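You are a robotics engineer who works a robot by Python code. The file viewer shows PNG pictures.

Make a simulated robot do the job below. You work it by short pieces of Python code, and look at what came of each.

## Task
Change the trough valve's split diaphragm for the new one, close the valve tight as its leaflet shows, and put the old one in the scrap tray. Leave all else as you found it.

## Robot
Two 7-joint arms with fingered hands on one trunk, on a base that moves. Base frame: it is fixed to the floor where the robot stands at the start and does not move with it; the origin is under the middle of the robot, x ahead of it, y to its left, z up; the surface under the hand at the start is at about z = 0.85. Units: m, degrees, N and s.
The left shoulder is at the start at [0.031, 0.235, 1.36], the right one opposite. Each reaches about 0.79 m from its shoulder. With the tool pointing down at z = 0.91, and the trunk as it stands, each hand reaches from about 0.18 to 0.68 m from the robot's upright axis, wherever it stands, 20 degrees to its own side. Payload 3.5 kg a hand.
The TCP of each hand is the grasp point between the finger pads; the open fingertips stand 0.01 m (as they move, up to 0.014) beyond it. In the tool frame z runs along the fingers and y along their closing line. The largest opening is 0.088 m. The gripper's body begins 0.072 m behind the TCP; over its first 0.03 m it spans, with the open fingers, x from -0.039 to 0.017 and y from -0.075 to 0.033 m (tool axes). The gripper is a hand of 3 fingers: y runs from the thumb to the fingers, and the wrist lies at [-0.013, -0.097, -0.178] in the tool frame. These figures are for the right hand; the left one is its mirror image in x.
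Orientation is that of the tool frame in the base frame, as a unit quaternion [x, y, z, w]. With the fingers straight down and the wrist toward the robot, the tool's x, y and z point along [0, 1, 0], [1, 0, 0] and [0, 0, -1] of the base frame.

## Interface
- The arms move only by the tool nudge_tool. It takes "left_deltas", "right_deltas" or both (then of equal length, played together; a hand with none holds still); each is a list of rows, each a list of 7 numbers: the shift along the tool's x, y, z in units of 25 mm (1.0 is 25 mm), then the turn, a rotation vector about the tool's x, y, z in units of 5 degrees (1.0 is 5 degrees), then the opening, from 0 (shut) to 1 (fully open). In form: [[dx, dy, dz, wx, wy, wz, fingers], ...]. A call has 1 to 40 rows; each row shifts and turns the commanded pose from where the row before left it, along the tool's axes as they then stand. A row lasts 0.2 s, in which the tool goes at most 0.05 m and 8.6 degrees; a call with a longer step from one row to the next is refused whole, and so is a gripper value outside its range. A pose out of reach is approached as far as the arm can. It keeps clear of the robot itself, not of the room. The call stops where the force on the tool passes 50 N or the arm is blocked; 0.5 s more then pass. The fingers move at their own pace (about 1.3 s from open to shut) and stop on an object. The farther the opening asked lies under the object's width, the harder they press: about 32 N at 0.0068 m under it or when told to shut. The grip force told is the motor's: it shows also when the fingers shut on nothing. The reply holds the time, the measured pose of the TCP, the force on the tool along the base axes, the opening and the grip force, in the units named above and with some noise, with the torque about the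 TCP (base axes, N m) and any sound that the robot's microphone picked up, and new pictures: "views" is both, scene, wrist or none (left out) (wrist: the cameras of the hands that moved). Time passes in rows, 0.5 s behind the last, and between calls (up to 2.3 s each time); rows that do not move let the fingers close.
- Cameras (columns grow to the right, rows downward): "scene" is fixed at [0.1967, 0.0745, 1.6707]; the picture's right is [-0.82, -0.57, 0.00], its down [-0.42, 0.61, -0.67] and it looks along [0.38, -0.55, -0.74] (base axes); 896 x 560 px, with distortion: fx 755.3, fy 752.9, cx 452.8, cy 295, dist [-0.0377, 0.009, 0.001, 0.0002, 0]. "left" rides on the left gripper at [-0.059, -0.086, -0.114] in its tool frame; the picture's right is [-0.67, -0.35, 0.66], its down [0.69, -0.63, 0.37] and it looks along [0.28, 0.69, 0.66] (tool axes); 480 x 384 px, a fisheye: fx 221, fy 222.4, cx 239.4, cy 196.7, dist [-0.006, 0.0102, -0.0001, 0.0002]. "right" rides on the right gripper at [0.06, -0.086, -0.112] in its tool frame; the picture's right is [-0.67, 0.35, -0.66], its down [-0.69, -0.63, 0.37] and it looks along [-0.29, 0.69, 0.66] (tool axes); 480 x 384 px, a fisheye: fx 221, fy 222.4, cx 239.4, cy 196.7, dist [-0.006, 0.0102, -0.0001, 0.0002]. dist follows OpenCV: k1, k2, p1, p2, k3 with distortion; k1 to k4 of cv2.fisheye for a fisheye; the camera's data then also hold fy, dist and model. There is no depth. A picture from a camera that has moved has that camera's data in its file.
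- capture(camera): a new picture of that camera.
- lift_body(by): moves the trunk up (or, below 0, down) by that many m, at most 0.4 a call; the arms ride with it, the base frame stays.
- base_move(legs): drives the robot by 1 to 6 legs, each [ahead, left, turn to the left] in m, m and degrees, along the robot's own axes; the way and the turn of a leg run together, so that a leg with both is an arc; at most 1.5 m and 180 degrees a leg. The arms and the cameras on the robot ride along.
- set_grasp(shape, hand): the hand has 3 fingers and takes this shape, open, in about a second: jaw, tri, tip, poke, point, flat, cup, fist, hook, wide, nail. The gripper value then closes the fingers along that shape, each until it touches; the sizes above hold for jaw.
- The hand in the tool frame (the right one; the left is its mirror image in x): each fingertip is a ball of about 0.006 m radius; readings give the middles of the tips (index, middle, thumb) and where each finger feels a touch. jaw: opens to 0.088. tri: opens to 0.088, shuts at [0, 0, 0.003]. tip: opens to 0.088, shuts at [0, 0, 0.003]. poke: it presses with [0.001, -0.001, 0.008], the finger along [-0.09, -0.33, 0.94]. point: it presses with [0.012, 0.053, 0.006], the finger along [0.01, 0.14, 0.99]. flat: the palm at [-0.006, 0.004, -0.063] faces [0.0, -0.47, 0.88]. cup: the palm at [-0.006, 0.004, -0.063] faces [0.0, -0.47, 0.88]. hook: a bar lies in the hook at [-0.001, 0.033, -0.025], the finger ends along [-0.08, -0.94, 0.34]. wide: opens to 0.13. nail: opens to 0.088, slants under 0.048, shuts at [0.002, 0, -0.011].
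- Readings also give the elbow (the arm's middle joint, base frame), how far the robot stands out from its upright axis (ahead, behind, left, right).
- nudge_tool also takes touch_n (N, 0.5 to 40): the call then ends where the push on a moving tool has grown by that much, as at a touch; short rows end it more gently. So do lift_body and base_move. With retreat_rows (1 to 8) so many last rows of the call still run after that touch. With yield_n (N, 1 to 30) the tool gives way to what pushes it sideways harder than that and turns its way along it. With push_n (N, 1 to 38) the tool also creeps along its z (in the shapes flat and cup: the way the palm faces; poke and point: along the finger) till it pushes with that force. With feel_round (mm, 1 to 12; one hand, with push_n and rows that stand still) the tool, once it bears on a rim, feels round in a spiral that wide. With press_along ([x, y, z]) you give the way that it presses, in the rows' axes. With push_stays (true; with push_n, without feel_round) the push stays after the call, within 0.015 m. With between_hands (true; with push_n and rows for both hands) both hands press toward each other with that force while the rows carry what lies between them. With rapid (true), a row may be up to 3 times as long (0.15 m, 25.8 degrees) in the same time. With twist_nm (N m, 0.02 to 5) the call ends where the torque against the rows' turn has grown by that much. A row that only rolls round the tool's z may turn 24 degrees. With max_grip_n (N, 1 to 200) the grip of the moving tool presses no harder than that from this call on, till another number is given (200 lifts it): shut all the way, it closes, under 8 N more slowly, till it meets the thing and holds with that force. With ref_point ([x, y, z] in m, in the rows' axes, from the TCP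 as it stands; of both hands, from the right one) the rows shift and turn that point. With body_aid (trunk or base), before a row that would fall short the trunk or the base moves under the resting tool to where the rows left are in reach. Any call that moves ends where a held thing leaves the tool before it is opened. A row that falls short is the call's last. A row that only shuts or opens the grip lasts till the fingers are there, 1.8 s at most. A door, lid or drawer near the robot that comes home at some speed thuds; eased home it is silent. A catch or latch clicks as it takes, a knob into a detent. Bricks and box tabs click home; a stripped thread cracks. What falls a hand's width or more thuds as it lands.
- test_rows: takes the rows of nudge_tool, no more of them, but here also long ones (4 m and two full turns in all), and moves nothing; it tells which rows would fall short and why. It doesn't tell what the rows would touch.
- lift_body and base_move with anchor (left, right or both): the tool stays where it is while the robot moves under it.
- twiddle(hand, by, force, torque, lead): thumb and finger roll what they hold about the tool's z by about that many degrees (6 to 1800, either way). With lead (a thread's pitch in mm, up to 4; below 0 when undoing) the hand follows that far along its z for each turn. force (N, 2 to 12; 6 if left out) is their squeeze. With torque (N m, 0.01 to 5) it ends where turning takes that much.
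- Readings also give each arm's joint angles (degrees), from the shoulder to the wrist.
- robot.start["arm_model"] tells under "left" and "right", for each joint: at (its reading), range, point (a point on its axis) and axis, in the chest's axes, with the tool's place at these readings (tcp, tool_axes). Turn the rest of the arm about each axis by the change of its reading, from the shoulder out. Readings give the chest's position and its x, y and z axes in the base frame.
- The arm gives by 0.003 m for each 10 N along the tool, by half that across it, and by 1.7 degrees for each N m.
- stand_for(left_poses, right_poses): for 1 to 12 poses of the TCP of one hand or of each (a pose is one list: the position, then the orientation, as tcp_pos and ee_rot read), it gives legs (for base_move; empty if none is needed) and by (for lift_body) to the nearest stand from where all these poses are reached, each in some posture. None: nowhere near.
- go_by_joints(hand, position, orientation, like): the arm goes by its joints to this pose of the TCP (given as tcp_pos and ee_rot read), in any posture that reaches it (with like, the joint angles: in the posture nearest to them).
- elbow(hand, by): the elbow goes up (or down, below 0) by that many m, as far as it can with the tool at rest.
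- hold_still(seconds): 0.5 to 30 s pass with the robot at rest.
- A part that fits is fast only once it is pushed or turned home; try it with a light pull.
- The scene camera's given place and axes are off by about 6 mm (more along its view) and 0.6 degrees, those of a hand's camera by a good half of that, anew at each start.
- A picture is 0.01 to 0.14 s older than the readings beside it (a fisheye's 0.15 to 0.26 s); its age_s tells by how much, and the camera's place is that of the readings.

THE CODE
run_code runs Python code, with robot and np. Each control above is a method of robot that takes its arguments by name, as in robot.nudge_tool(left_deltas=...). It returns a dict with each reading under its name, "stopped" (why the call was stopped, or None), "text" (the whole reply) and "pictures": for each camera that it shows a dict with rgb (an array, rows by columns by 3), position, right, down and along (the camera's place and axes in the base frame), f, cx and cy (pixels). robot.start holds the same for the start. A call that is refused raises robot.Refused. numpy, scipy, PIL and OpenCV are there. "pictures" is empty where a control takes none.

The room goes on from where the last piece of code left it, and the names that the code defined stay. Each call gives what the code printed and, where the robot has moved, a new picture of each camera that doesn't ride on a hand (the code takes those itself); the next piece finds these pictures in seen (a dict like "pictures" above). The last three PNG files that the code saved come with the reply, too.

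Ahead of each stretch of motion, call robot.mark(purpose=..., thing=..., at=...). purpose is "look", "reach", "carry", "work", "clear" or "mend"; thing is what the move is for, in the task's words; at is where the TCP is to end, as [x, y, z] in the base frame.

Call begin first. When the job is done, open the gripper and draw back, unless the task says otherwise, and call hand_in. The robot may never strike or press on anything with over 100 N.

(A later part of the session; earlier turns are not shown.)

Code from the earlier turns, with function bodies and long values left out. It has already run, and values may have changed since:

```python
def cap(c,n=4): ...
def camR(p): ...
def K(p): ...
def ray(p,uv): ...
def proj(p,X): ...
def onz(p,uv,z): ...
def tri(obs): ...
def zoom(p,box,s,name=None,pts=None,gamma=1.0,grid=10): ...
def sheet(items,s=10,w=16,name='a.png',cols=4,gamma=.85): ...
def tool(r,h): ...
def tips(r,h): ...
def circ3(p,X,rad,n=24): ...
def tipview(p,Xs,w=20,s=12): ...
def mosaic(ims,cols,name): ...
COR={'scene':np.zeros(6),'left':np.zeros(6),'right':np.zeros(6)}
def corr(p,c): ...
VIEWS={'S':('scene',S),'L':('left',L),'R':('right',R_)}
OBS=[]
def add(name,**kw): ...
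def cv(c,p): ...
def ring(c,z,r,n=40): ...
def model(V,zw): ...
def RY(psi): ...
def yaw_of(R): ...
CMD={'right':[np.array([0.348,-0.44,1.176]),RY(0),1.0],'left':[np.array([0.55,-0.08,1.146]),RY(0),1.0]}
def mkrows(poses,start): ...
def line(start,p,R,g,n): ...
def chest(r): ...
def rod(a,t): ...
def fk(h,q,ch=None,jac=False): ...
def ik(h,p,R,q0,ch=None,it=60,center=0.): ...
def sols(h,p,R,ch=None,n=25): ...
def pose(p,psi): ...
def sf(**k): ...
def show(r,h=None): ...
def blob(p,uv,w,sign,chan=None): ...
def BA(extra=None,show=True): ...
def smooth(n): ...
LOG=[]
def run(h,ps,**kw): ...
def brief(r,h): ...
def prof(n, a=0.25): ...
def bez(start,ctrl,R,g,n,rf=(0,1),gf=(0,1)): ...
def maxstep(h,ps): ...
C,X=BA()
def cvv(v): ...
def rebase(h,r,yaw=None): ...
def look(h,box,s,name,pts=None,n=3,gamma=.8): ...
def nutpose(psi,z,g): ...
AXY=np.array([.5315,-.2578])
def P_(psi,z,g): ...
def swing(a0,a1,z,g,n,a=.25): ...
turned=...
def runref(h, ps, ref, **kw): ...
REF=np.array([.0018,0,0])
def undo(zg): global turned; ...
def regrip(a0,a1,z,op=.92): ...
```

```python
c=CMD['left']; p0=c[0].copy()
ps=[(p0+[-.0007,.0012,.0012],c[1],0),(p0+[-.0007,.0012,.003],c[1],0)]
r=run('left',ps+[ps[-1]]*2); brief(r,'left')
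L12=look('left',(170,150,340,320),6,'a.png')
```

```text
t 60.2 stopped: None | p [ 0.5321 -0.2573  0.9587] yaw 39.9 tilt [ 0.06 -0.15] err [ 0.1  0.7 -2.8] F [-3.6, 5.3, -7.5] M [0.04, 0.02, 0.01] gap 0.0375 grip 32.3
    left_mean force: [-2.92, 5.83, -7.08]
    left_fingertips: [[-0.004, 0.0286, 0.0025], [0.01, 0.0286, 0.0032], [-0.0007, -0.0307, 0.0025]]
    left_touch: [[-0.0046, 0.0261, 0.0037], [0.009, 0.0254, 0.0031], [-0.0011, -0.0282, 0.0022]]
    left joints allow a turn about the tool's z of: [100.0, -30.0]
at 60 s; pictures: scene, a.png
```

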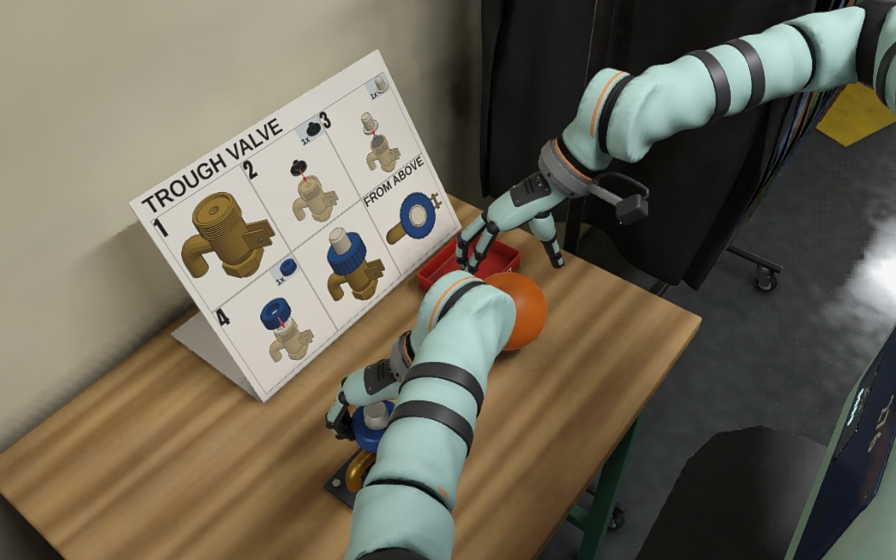

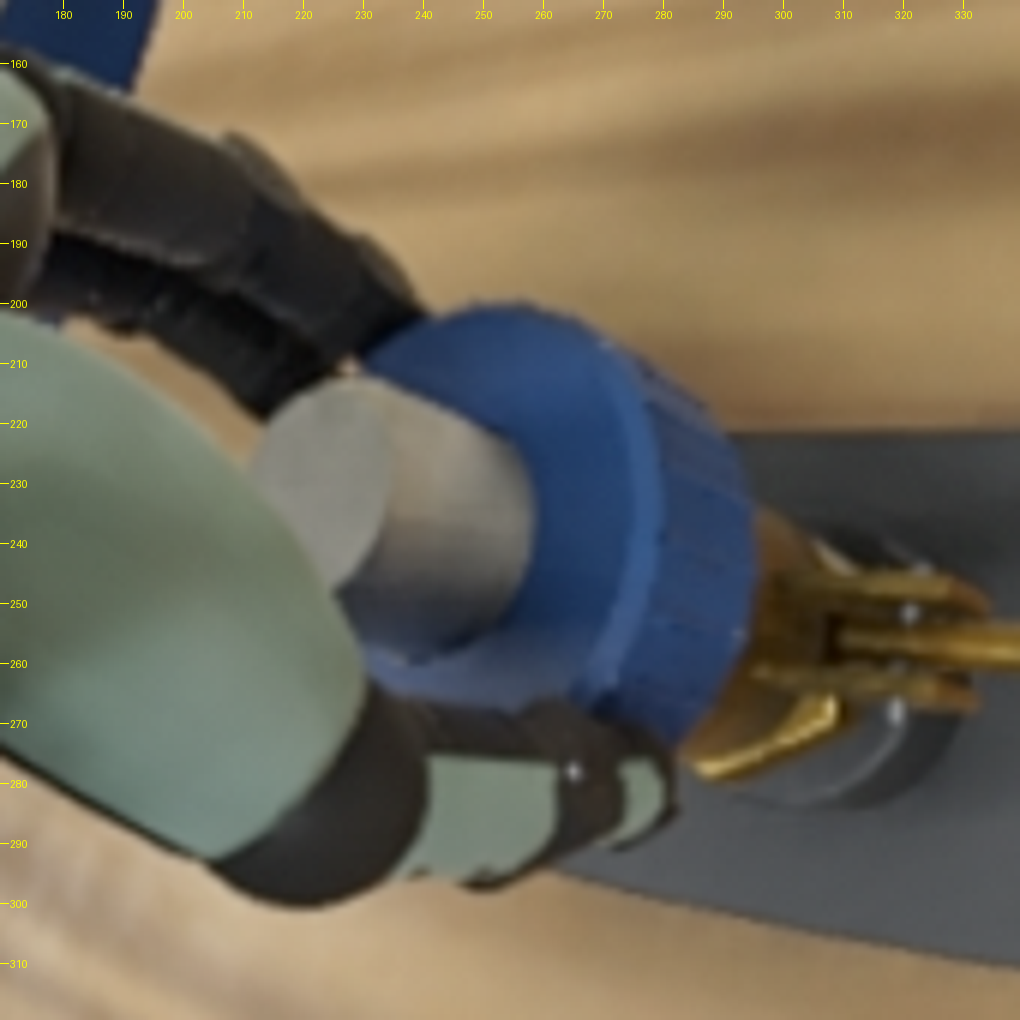

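```python
def undo(zg):
    global turned
    r=runref('left',regrip(40,-120,zg),REF); brief(r,'left')
    if r['stopped']: return r
    r=runref('left',swing(-120,34,zg,0,13)+[P_(40,zg+.0045,0)]*3,REF,twist_nm=1.0); brief(r,'left'); turned+=160; print(r['left_joint angles'],'turned',turned)
    return r
r=undo(.9562)
L13=look('left',(170,150,340,320),6,'a.png')
```

```text
t 67.6 stopped: None | p [ 0.531  -0.2581  0.9575] yaw -120.0 tilt [ 0.08 -0.14] err [ 1.1 -1.2  1.3] F [3.2, -1.4, 0.7] M [0.04, -0.04, 0.04] gap 0.0431 grip 32.5
    left_mean force: [0.57, -0.43, -0.09]
    left_fingertips: [[-0.0057, 0.0292, 0.0027], [0.0101, 0.0299, 0.0033], [0.0002, -0.0301, 0.0027]]
    left_touch: [[-0.0047, 0.0273, 0.0033], [0.008, 0.0269, 0.0034], [0.0003, -0.0268, 0.0031]]
    left joints allow a turn about the tool's z of: [10.0, -40.0]
t 70.9 stopped: None | p [ 0.5323 -0.2584  0.958 ] yaw 39.8 tilt [0. 0.] err [-0.4  0.8 -2.7] F [-6.1, 7.8, -9.6] M [0.06, 0.04, -0.06] gap 0.0376 grip 32.1
    left_mean force: [-6.2, 7.74, -9.49]
    left_fingertips: [[-0.0047, 0.0286, 0.0028], [0.0099, 0.0274, 0.003], [-0.0001, -0.0312, 0.0031]]
    left_touch: [[-0.0042, 0.0261, 0.0034], [0.0091, 0.0261, 0.0032], [-0.0006, -0.028, 0.0014]]
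    left joints allow a turn about the tool's z of: [100.0, -30.0]
[52.9, 2.8, -65.9, 70.3, 57.5, -124.8, 152.5] turned 960
at 71 s; pictures: scene, a.png
```

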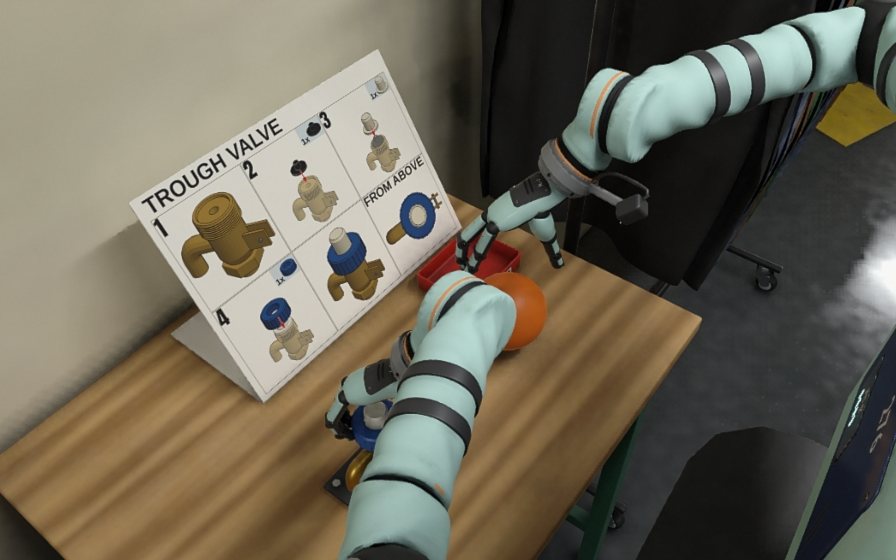

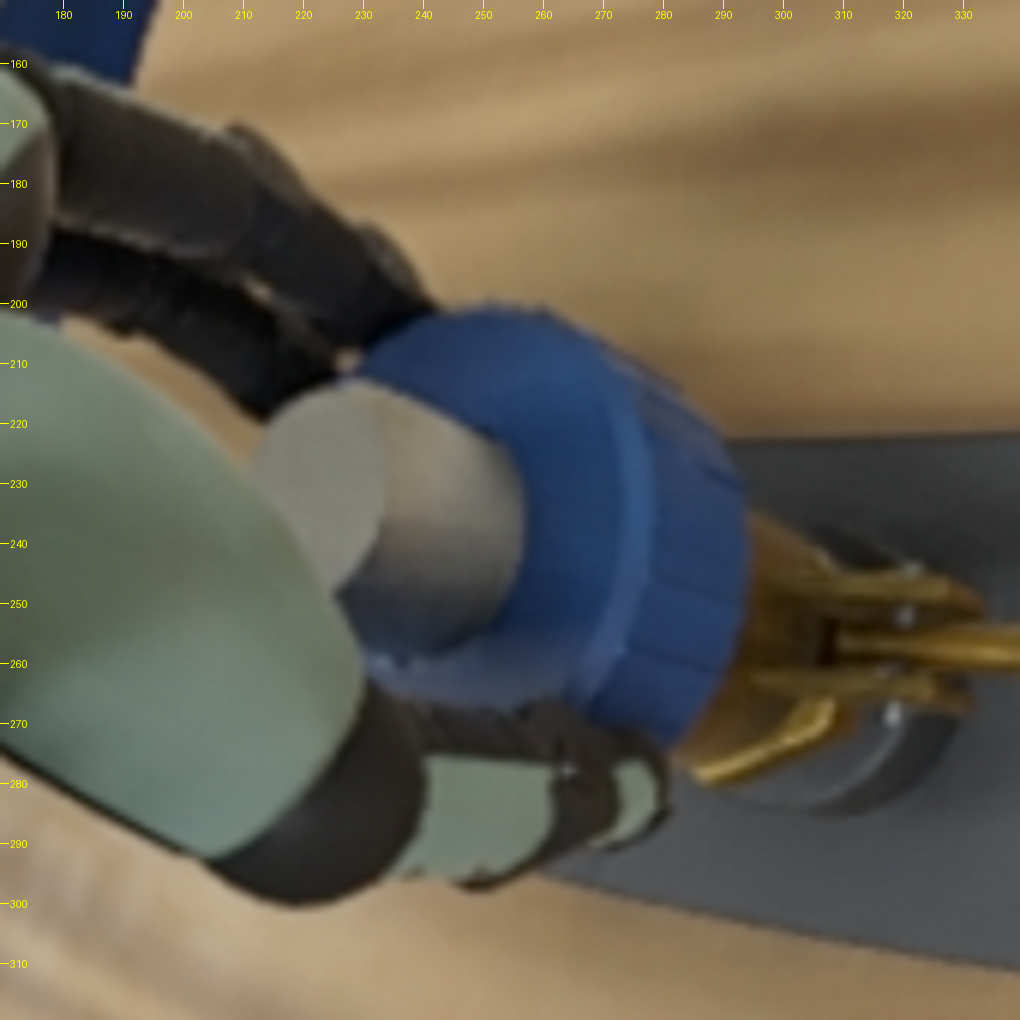

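```python
AXY=AXY+[-.0008,.0009]
r=undo(.9566)
L14=look('left',(170,150,340,320),6,'a.png')
```

```text
t 78.1 stopped: None | p [ 0.5287 -0.2579  0.9582] yaw -120.1 tilt [-0.03 -0.11] err [-0.4 -1.9  1.6] F [-1.7, -1.2, 0.2] M [0.03, -0.01, 0.03] gap 0.0392 grip 31.9
    left_mean force: [-1.46, -1.07, -0.15]
    left_fingertips: [[-0.0066, 0.0288, 0.0023], [0.0086, 0.0285, 0.0026], [-0.0016, -0.0309, 0.0034]]
    left_touch: [[-0.0053, 0.0259, 0.0029], [0.009, 0.0257, 0.0033], [0.0, -0.0285, 0.0037]]
    left joints allow a turn about the tool's z of: [20.0, -40.0]
t 81.7 stopped: None | p [ 0.5316 -0.2591  0.9607] yaw 39.8 tilt [ 0.11 -0.3 ] err [-0.3 -0.8 -0.4] F [1.9, 0.7, 0.2] M [0.01, -0.02, 0.0] gap 0.0381 grip 32.0
    left_mean force: [1.56, 0.38, -0.56]
    left_fingertips: [[-0.0054, 0.0273, 0.0027], [0.01, 0.0282, 0.0032], [-0.003, -0.0311, 0.0025]]
    left_touch: [[-0.0046, 0.0246, 0.003], [0.0092, 0.0245, 0.0025], [-0.0016, -0.0277, 0.0034]]
    left joints allow a turn about the tool's z of: [100.0, -20.0]
[54.6, 3.8, -67.9, 71.3, 60.7, -125.1, 154.5] turned 1120
at 82 s; pictures: scene, a.png
```

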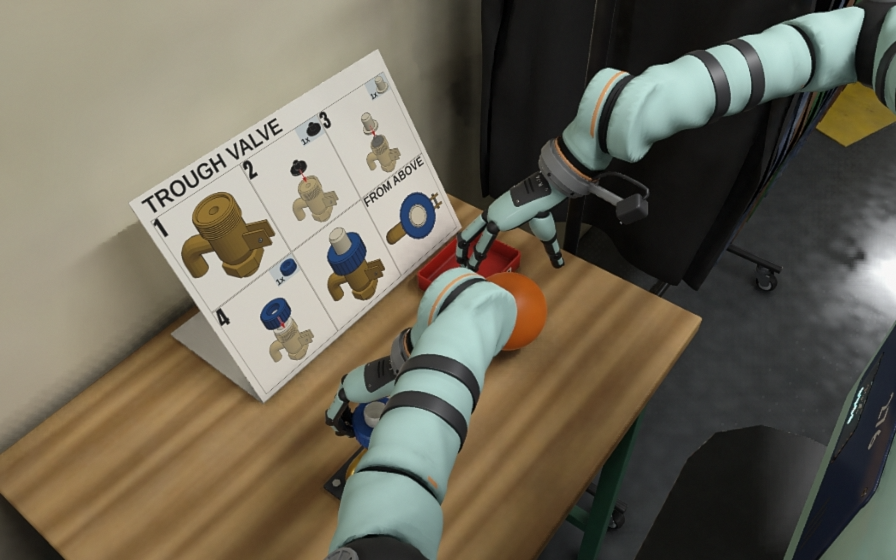

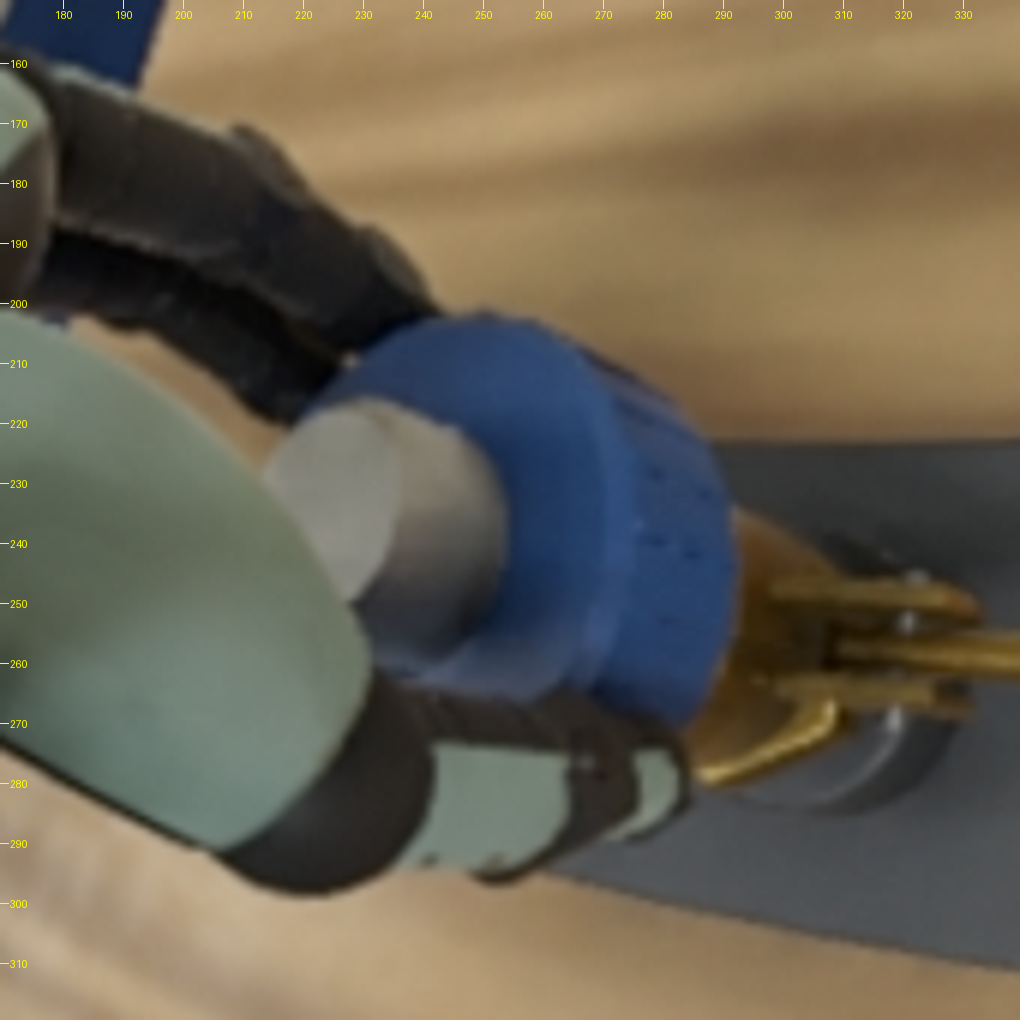

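```python
NUTFREE=dict(cmd=[CMD['left'][0].copy(),CMD['left'][1]],meas=tool(r,'left'),pic=L14)
c=CMD['left']; p0=c[0].copy()
robot.mark(purpose='carry',thing='blue ring nut, off the valve and held aside',at=[.56,-.09,1.04])
r=run('left',[(p0+[.0003,0,.012*f],c[1],0) for f in prof(4)],touch_n=6); brief(r,'left')
L15=look('left',(170,150,340,320),6,'a.png'); R15=look('right',(120,70,220,180),9,'b.png')
```

```text
t 83.0 stopped: None | p [ 0.5337 -0.2605  0.9738] yaw 39.7 tilt [ 0.11 -0.3 ] err [ 1.5 -2.2  0.7] F [0.2, -0.8, 0.4] M [-0.05, 0.0, 0.02] gap 0.038 grip 32.0
    left_fingertips: [[-0.0054, 0.0273, 0.0027], [0.01, 0.0282, 0.0032], [-0.0016, -0.0314, 0.0035]]
    left_touch: [[-0.0049, 0.0244, 0.0033], [0.0092, 0.0254, 0.0027], [-0.0014, -0.0278, 0.0036]]
    left joints allow a turn about the tool's z of: [100.0, -20.0]
at 83 s; pictures: scene, a.png, b.png
```

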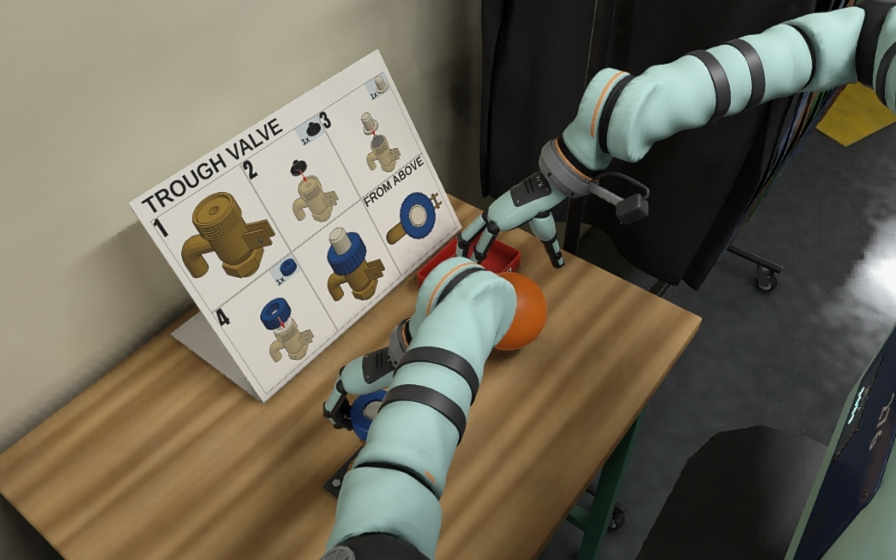

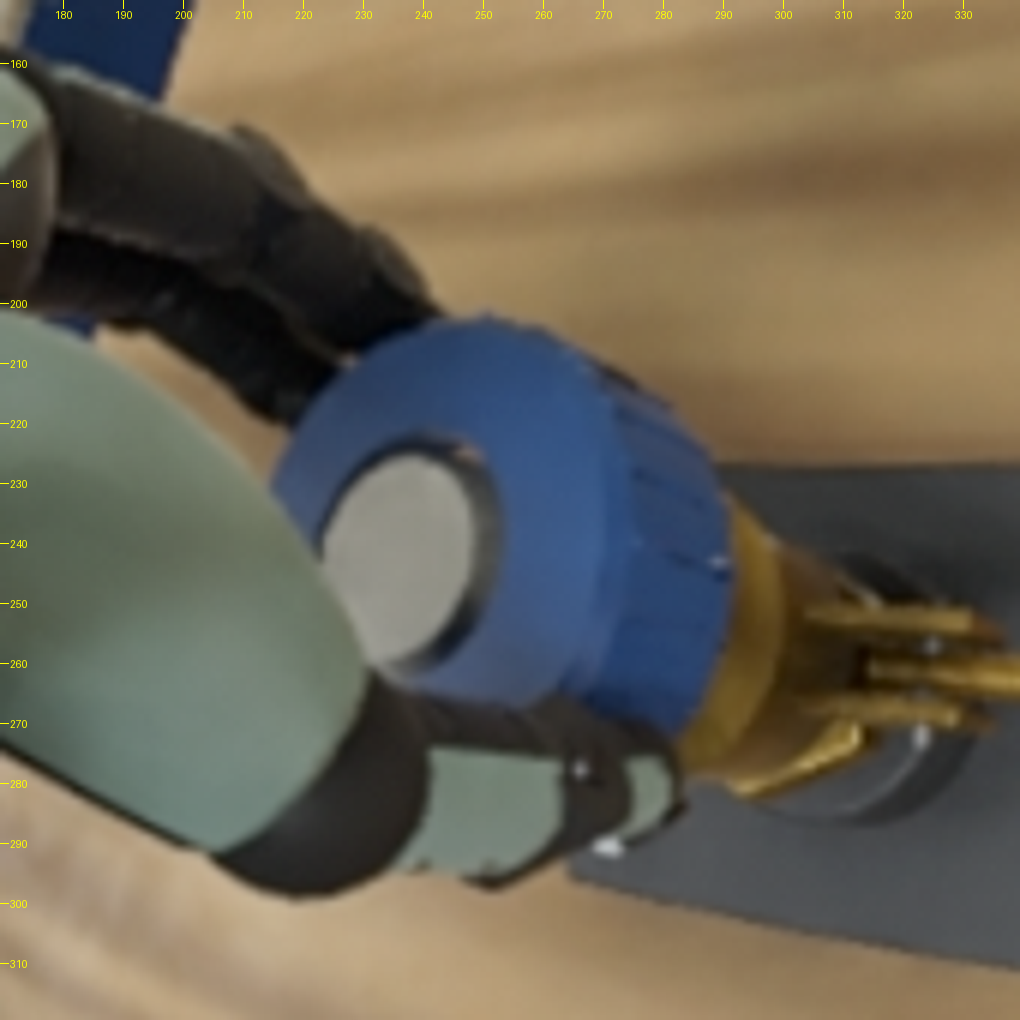

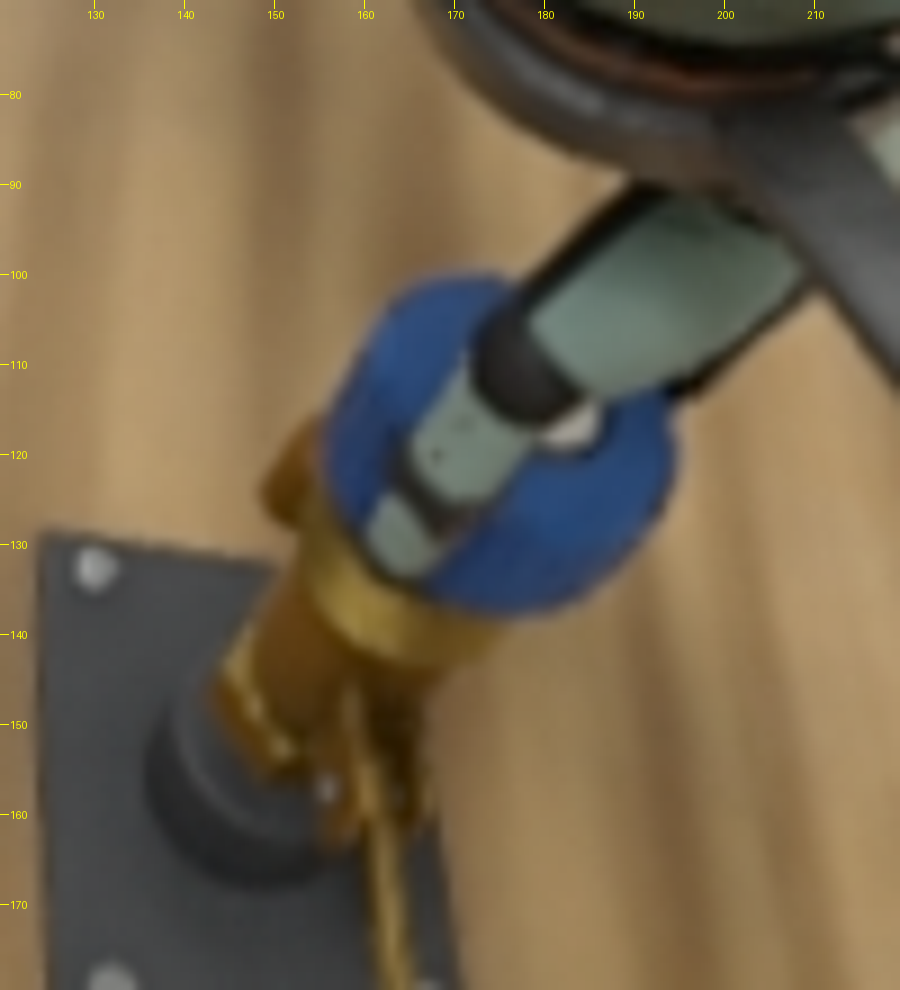

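```python
NUTHOLE=dict(cmd=[CMD['left'][0].copy(),CMD['left'][1]],meas=tool(r,'left'),pic=L15)
c=CMD['left']; p0=c[0].copy(); PARK=np.array([.605,-.12,.98])
up=[(p0+[0,0,d],c[1],0) for d in (.005,.013,.023,.034)]
ps=up+bez(up[-1],[p0+[0,.005,.065],[.59,-.15,1.04],PARK],RY(-45),0,14,rf=(0.0,1))
print(maxstep('left',ps)); print(np.array([q[0] for q in ps]))
print(robot.test_rows(left_deltas=mkrows(ps,CMD['left']))['text'])
robot.mark(purpose='carry',thing='blue ring nut, off the valve and held aside',at=list(map(float,PARK)))
r=run('left',ps); brief(r,'left')
L16=cap('left',4); R16=cap('right',4); S16=cap('scene',4)
def around(h,p,Xp,w,s,name=None,pts=None,gamma=.8,cam=None):
    pc=cam or cv(h,p); u,v=proj(pc,Xp); u,v=int(u),int(v)
    return zoom(p,(u-w,v-w,u+w,v+w),s,name,pts=None if pts is None else proj(pc,pts),gamma=gamma)
VP=np.array([.5313,-.2577,.96])
around('left',L16,VP,50,10,'a.png'); around('right',R16,VP,35,14,'b.png'); around('scene',S16,VP,45,11,'c.png')
```

```text
(np.float64(15.941243361165188), np.float64(7.527834008097188))
[[ 0.5322 -0.2583  0.9781]
 [ 0.5322 -0.2583  0.9861]
 [ 0.5322 -0.2583  0.9961]
 [ 0.5322 -0.2583  1.0071]
 [ 0.5325 -0.257   1.0111]
 [ 0.5348 -0.2518  1.0176]
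 [ 0.5402 -0.2412  1.0235]
 [ 0.5474 -0.2275  1.0271]
 [ 0.5549 -0.2135  1.0283]
 [ 0.5624 -0.1995  1.0278]
 [ 0.57   -0.1856  1.0256]
 [ 0.5774 -0.1719  1.0219]
 [ 0.5845 -0.1587  1.0166]
 [ 0.5912 -0.1462  1.0094]
 [ 0.5973 -0.1348  1.0001]
 [ 0.6017 -0.1265  0.9906]
 [ 0.604  -0.1219  0.9836]
 [ 0.605  -0.12    0.98  ]]
every row is in reach
left fingertips at the last pose, as now bent (base frame): [[0.621, -0.144, 0.977], [0.633, -0.133, 0.977], [0.583, -0.1, 0.977]]
t 87.0 stopped: None | p [ 0.6061 -0.1202  0.9796] yaw -45.0 tilt [-0.26  0.02] err [ 1.1 -0.2 -0.4] F [0.3, 0.9, -0.4] M [0.0, 0.01, 0.0] gap 0.0377 grip 31.9
    left_fingertips: [[-0.0054, 0.0273, 0.0027], [0.01, 0.0282, 0.0032], [-0.0005, -0.0307, 0.0037]]
    left_touch: [[-0.0043, 0.0243, 0.0029], [0.0088, 0.0252, 0.0034], [-0.0005, -0.029, 0.0031]]
    left joints allow a turn about the tool's z of: [70.0, -140.0]
at 87 s; pictures: scene, a.png, b.png, c.png
```

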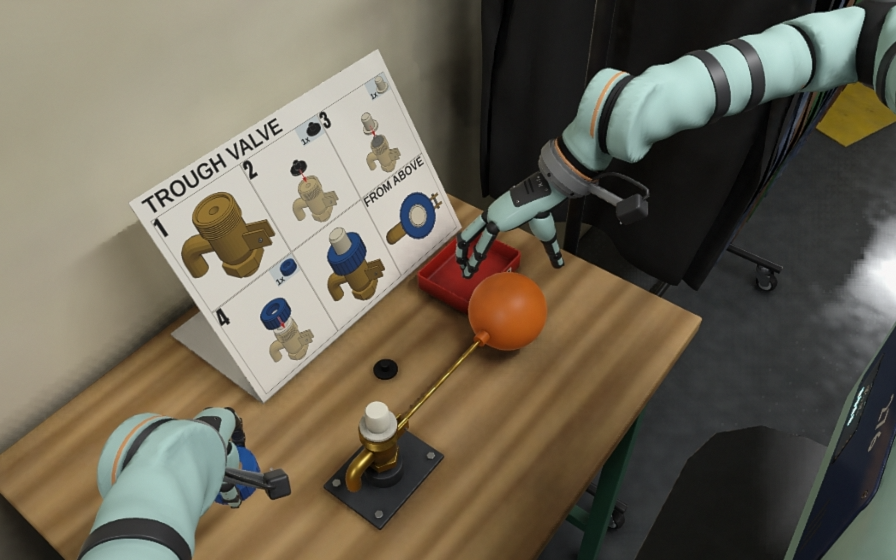

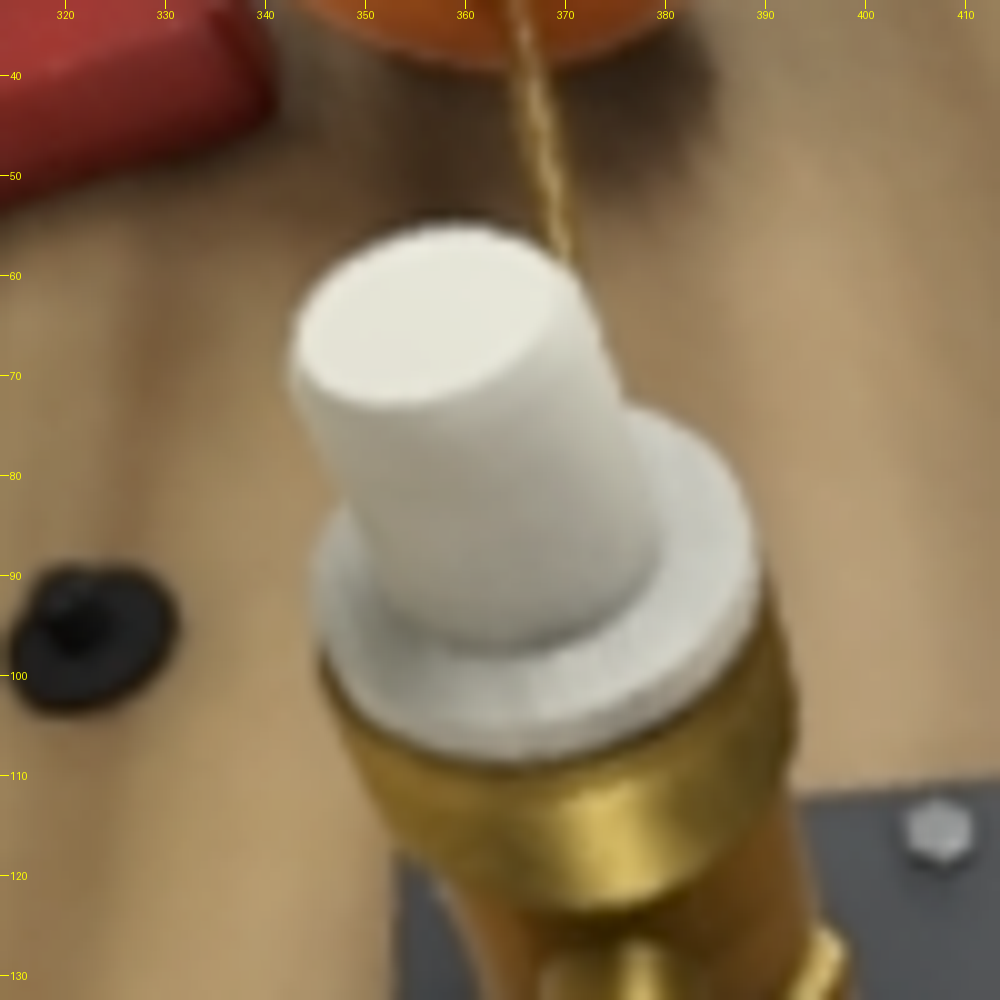

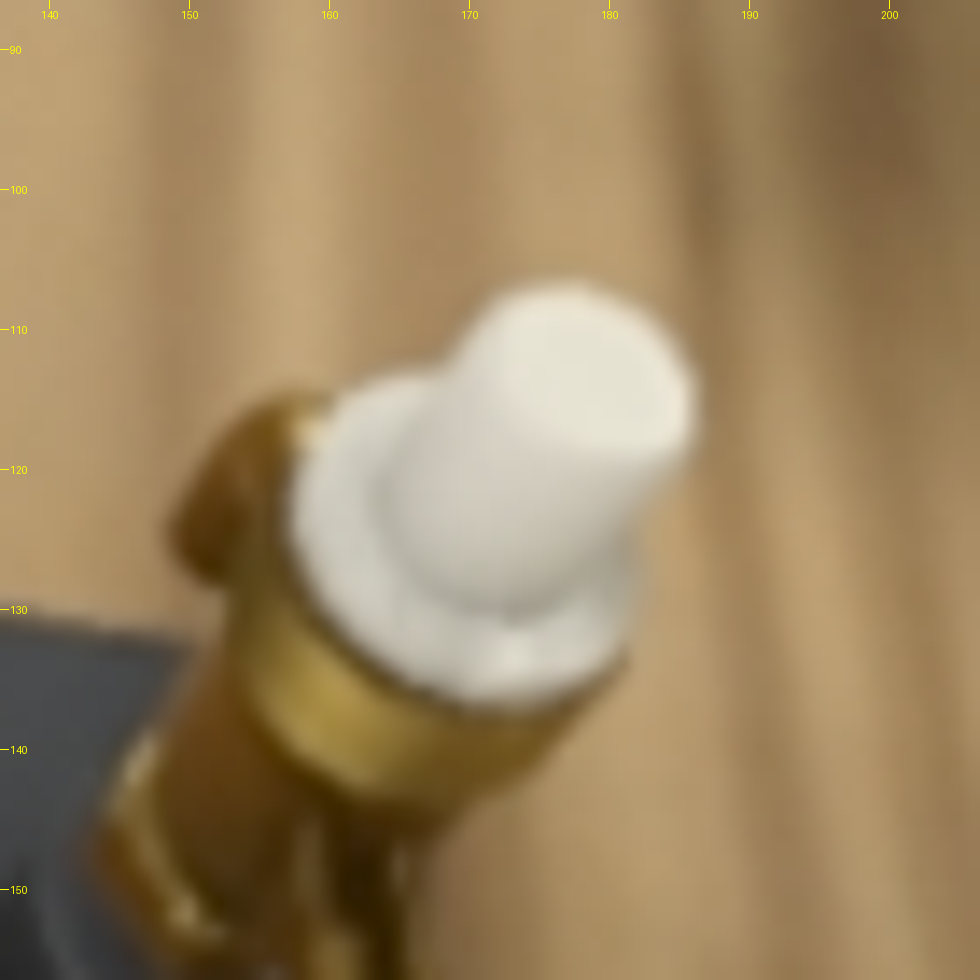

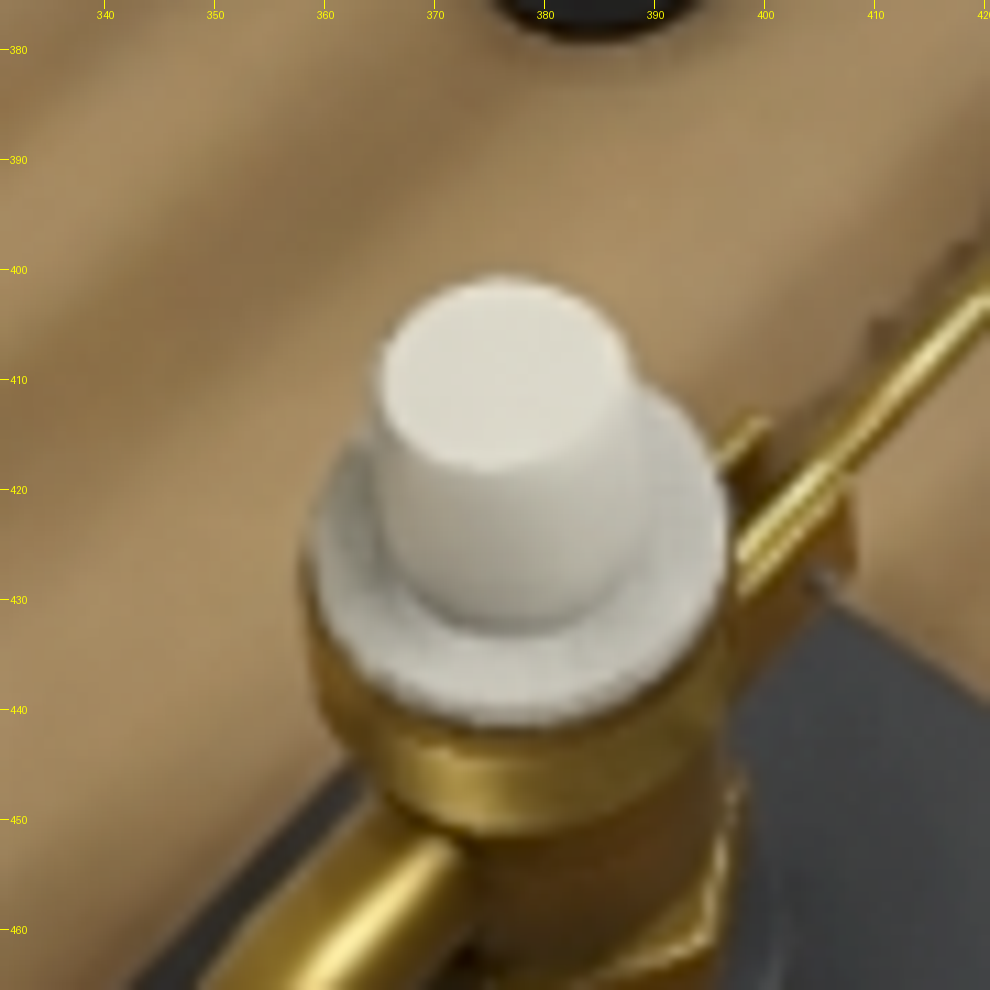

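```python
VIEWS['L16']=('left',L16); VIEWS['R16']=('right',R16)
Lp=cv('left',L16)
for k in ('A','B','C'):
    u=proj(Lp,X[k]); print(k,u)
    if k!='B': OBS.append((k,'L16',blob(L16,u,6,1))); print(OBS[-1])
OBS.append(('B','R16',blob(R16,(132,179.5),4.5,1))); OBS.append(('A','R16',np.array((130.0,132.5))))
OBS.append(('disc','R16',blob(R16,proj(cv('right',R16),X['disc']),12,-1)))
OBS.append(('disc','L16',np.array((322.8,96.8))))
add('white2',S=(376.2,409.6),L16=(356.3,64.2),R16=(178.6,112.7))
C,X=BA(); COR.update(C)
Sc=cv('scene',S16)
W2=X['white2']
M=np.vstack([ring(W2,W2[2],.0115),ring(W2,.9565,.013),ring(W2,.9565,.020),ring(VP,.953,.0208),ring(VP,.940,.0208)])
around('left',L16,VP,45,11,'a.png',M,cam=cvv('L16')); around('right',R16,VP,30,16,'b.png',M,cam=cvv('R16')); around('scene',S16,VP,40,12,'c.png',M)
```

```text
A [413.8283 185.6473]
('A', 'L16', array([413.1464, 186.6828]))
B [407.8676 114.8672]
C [358.0105 185.7725]
('C', 'L16', array([357.5148, 186.7155]))
cost 36.18618780790968 223 117
scene [-2.2253 -0.5462  9.7614] [0.4013 0.0006 0.6485]
left [ 0.1199 -0.9136  3.9037] [ 0.0167 -0.1258 -0.0905]
right [ 2.5374 -0.3337  1.2856] [-0.2882 -0.1416 -0.3412]
L [-0.1354  0.0488  0.2383] [-0.0022 -0.0736  0.0502]
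R [-0.0878 -0.1372  0.0016] [-0.0102 -0.0676 -0.0814]
R1 [0.2053 0.1042 0.1237] [-0.0034  0.0583 -0.0592]
R2 [-0.0643 -0.1729 -0.112 ] [ 0.0082 -0.0667  0.054 ]
L2 [0.0155 0.0644 0.0488] [0.0027 0.0011 0.0026]
L3 [-0.0438  0.1485 -0.0486] [-0.012   0.0093 -0.0435]
R3 [ 0.0161  0.1003 -0.0054] [-0.0259  0.0075  0.0011]
L16 [ 0.1727 -0.3296 -0.1659] [ 0.0154  0.0336 -0.0305]
R16 [0.1194 0.0807 0.016 ] [-0.0364  0.0352  0.0052]
A [ 0.5009 -0.2076  0.8566] [0.5898 0.5344 1.2216]
B [ 0.4955 -0.3038  0.8565] [0.6371 0.5728 1.2184]
C [ 0.5671 -0.2113  0.8566] [0.622  0.5451 1.2479]
ball [ 0.5162 -0.5118  0.9124] [1.3008 1.2373 2.2357]
disc [ 0.6243 -0.3805  0.8499] [0.818  0.713  1.3803]
leafBL [ 0.7201 -0.2479  0.8536] [2.1388 1.282  2.9931]
leafBR [ 0.6928 -0.668   0.8532] [3.0655 3.7388 4.6989]
leafTL [ 0.8708 -0.2581  1.115 ] [1.9212 1.0531 1.5039]
leafTR [ 0.8432 -0.6789  1.1142] [4.5689 4.4178 3.4468]
tabFL [0.9482 0.0191 0.8483] [4.3662 2.895  2.9022]
tabNL [0.35   0.0518 0.847 ] [1.6055 3.275  2.8711]
tabNR [ 0.305  -0.7051  0.8477] [1.6294 2.7063 2.3092]
trayFL [ 0.6745 -0.5238  0.8812] [2.0366 2.1588 3.3021]
white [ 0.5309 -0.2575  0.983 ] [0.5857 0.533  1.0169]
white2 [ 0.5302 -0.2577  0.9826] [0.8154 0.9392 1.2491]
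at 87 s; pictures: a.png, b.png, c.png
```

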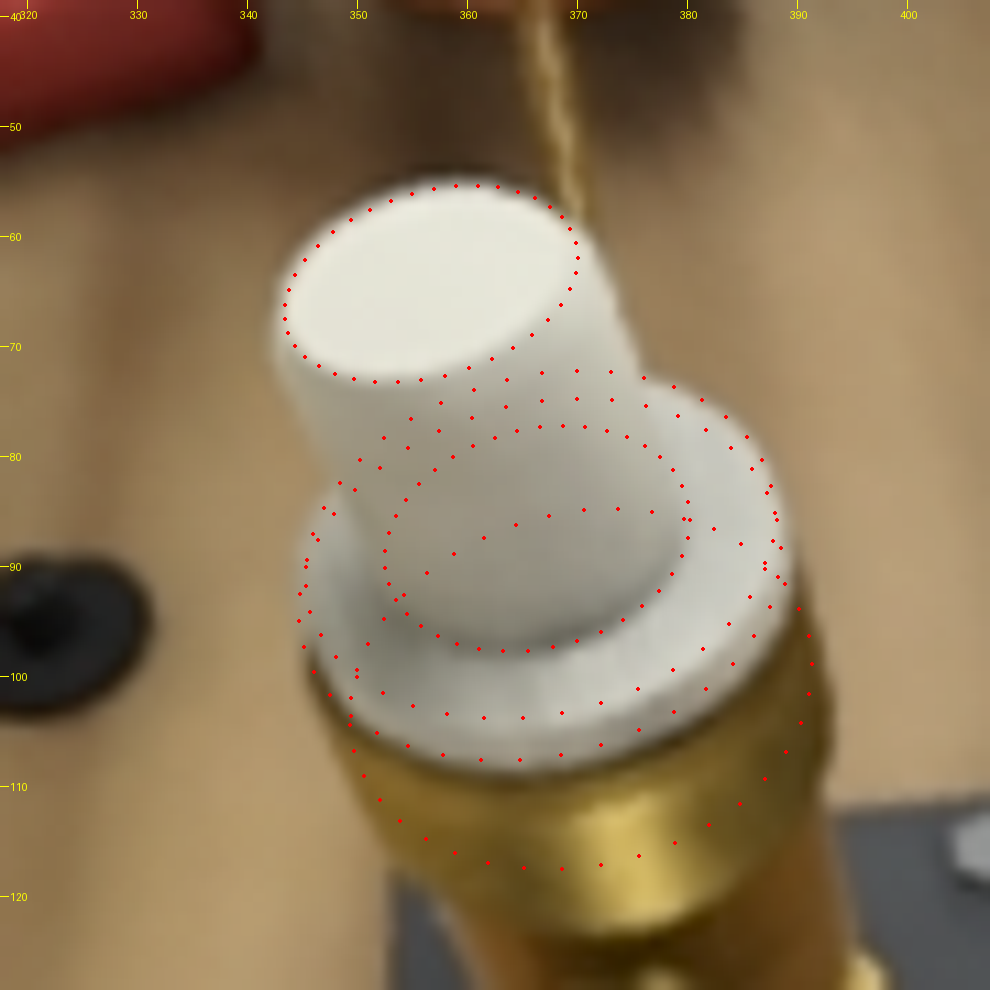

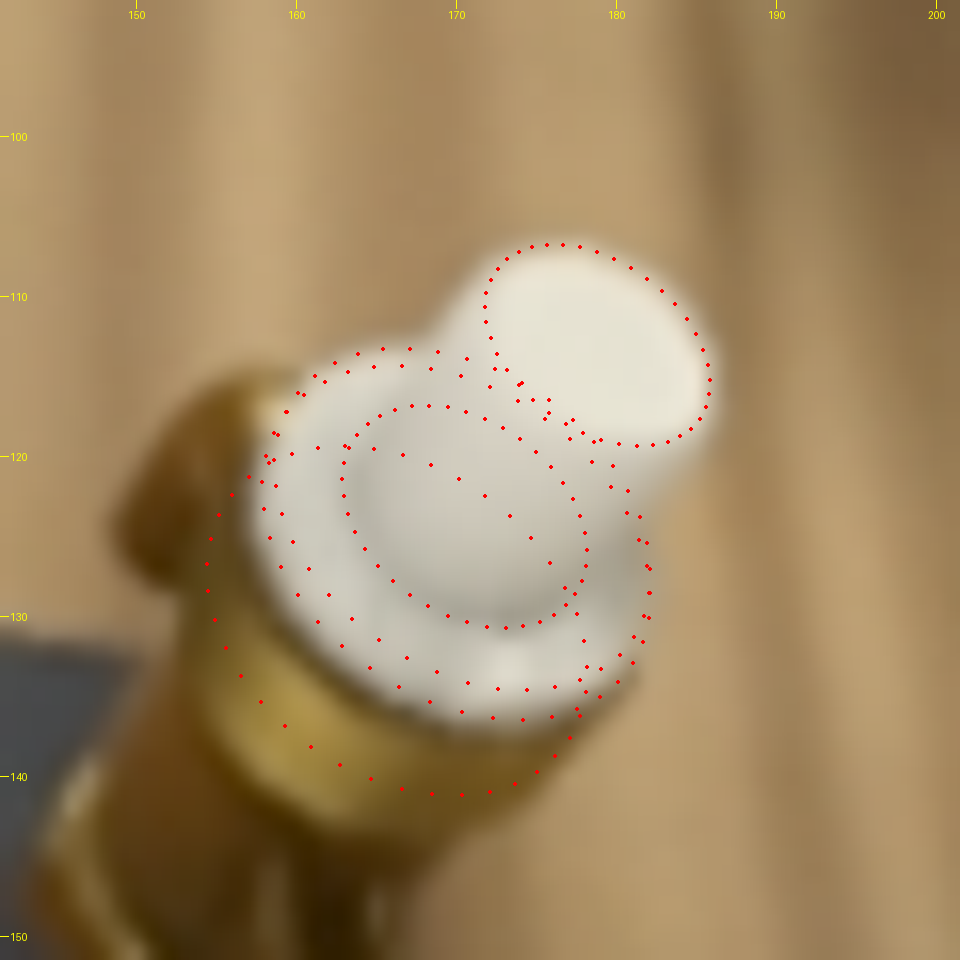

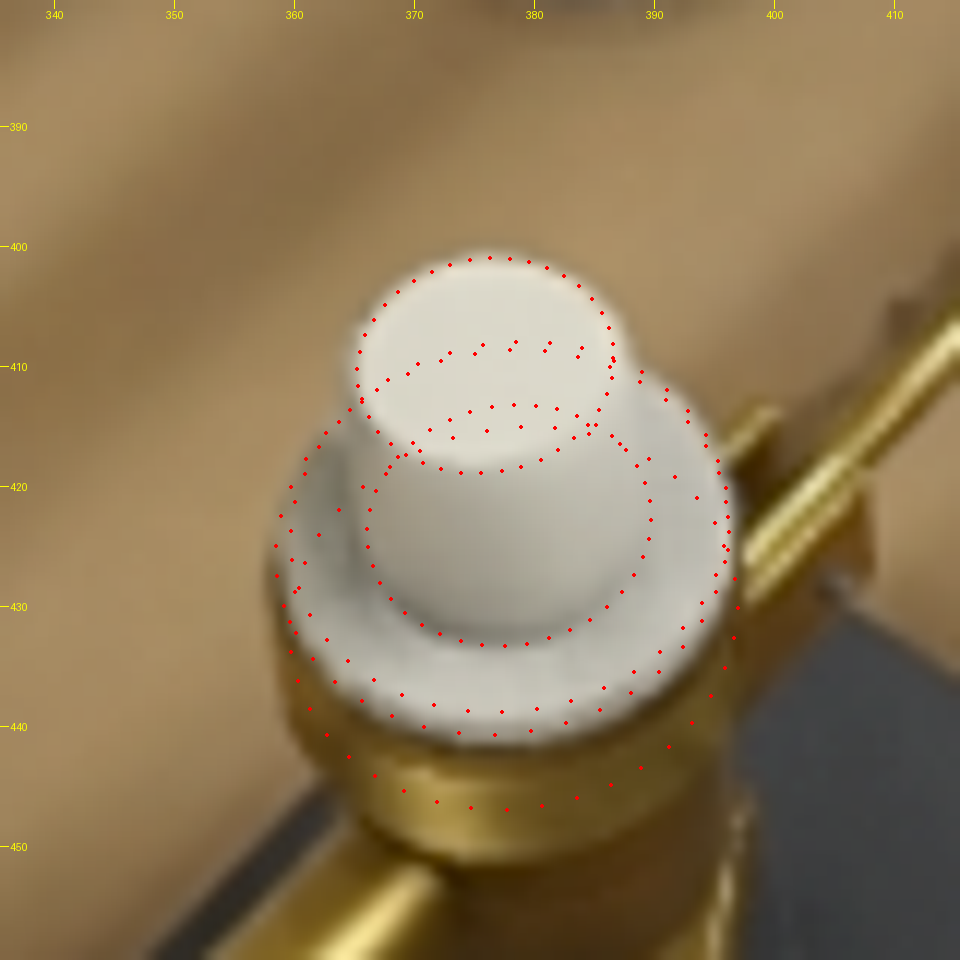

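```python
rebase('right',r,40); CMD['right'][2]=1.
PSI=30
GC=np.array([W2[0],W2[1],.974])-RY(PSI).apply([-.002,0,0])
ps=bez(CMD['right'],[[GC[0]-.005,GC[1]-.02,1.08],GC+[0,0,.03]],RY(PSI),.68,11); print(maxstep('right',ps))
print(robot.test_rows(right_deltas=mkrows(ps+[(GC,RY(PSI),.68)],CMD['right']))['text'])
robot.mark(purpose='reach',thing='white valve cover',at=list(map(float,GC)))
r=run('right',ps); brief(r,'right')
L17=cap('left',3); R17=cap('right',4)
M=np.vstack([ring(W2,W2[2],.0115),ring(W2,.9565,.013),ring(W2,.9565,.020)])
around('left',L17,VP+[0,0,.01],60,8,'a.png',M); around('right',R17,VP+[0,0,.02],70,7,'b.png',M)
```

```text
(np.float64(24.99522910140235), np.float64(1.1192511192511303))
every row is in reach
right fingertips at the last pose, as now bent (base frame): [[0.569, -0.229, 0.972], [0.577, -0.241, 0.971], [0.486, -0.283, 0.973]]
t 89.7 stopped: None | p [ 0.5291 -0.2564  1.0035] yaw 30.0 tilt [-0.06 -0.1 ] err [-0.1 -0.4 -0.5] F [-0.4, -0.5, 0.3] M [-0.01, -0.01, 0.03] gap 0.0637 grip 0.1
    right_fingertips: [[0.005, 0.0365, 0.0057], [-0.0091, 0.0348, 0.0028], [-0.0005, -0.034, 0.0027]]
    right joints allow a turn about the tool's z of: [90.0, -140.0]
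at 90 s; pictures: scene, a.png, b.png
```

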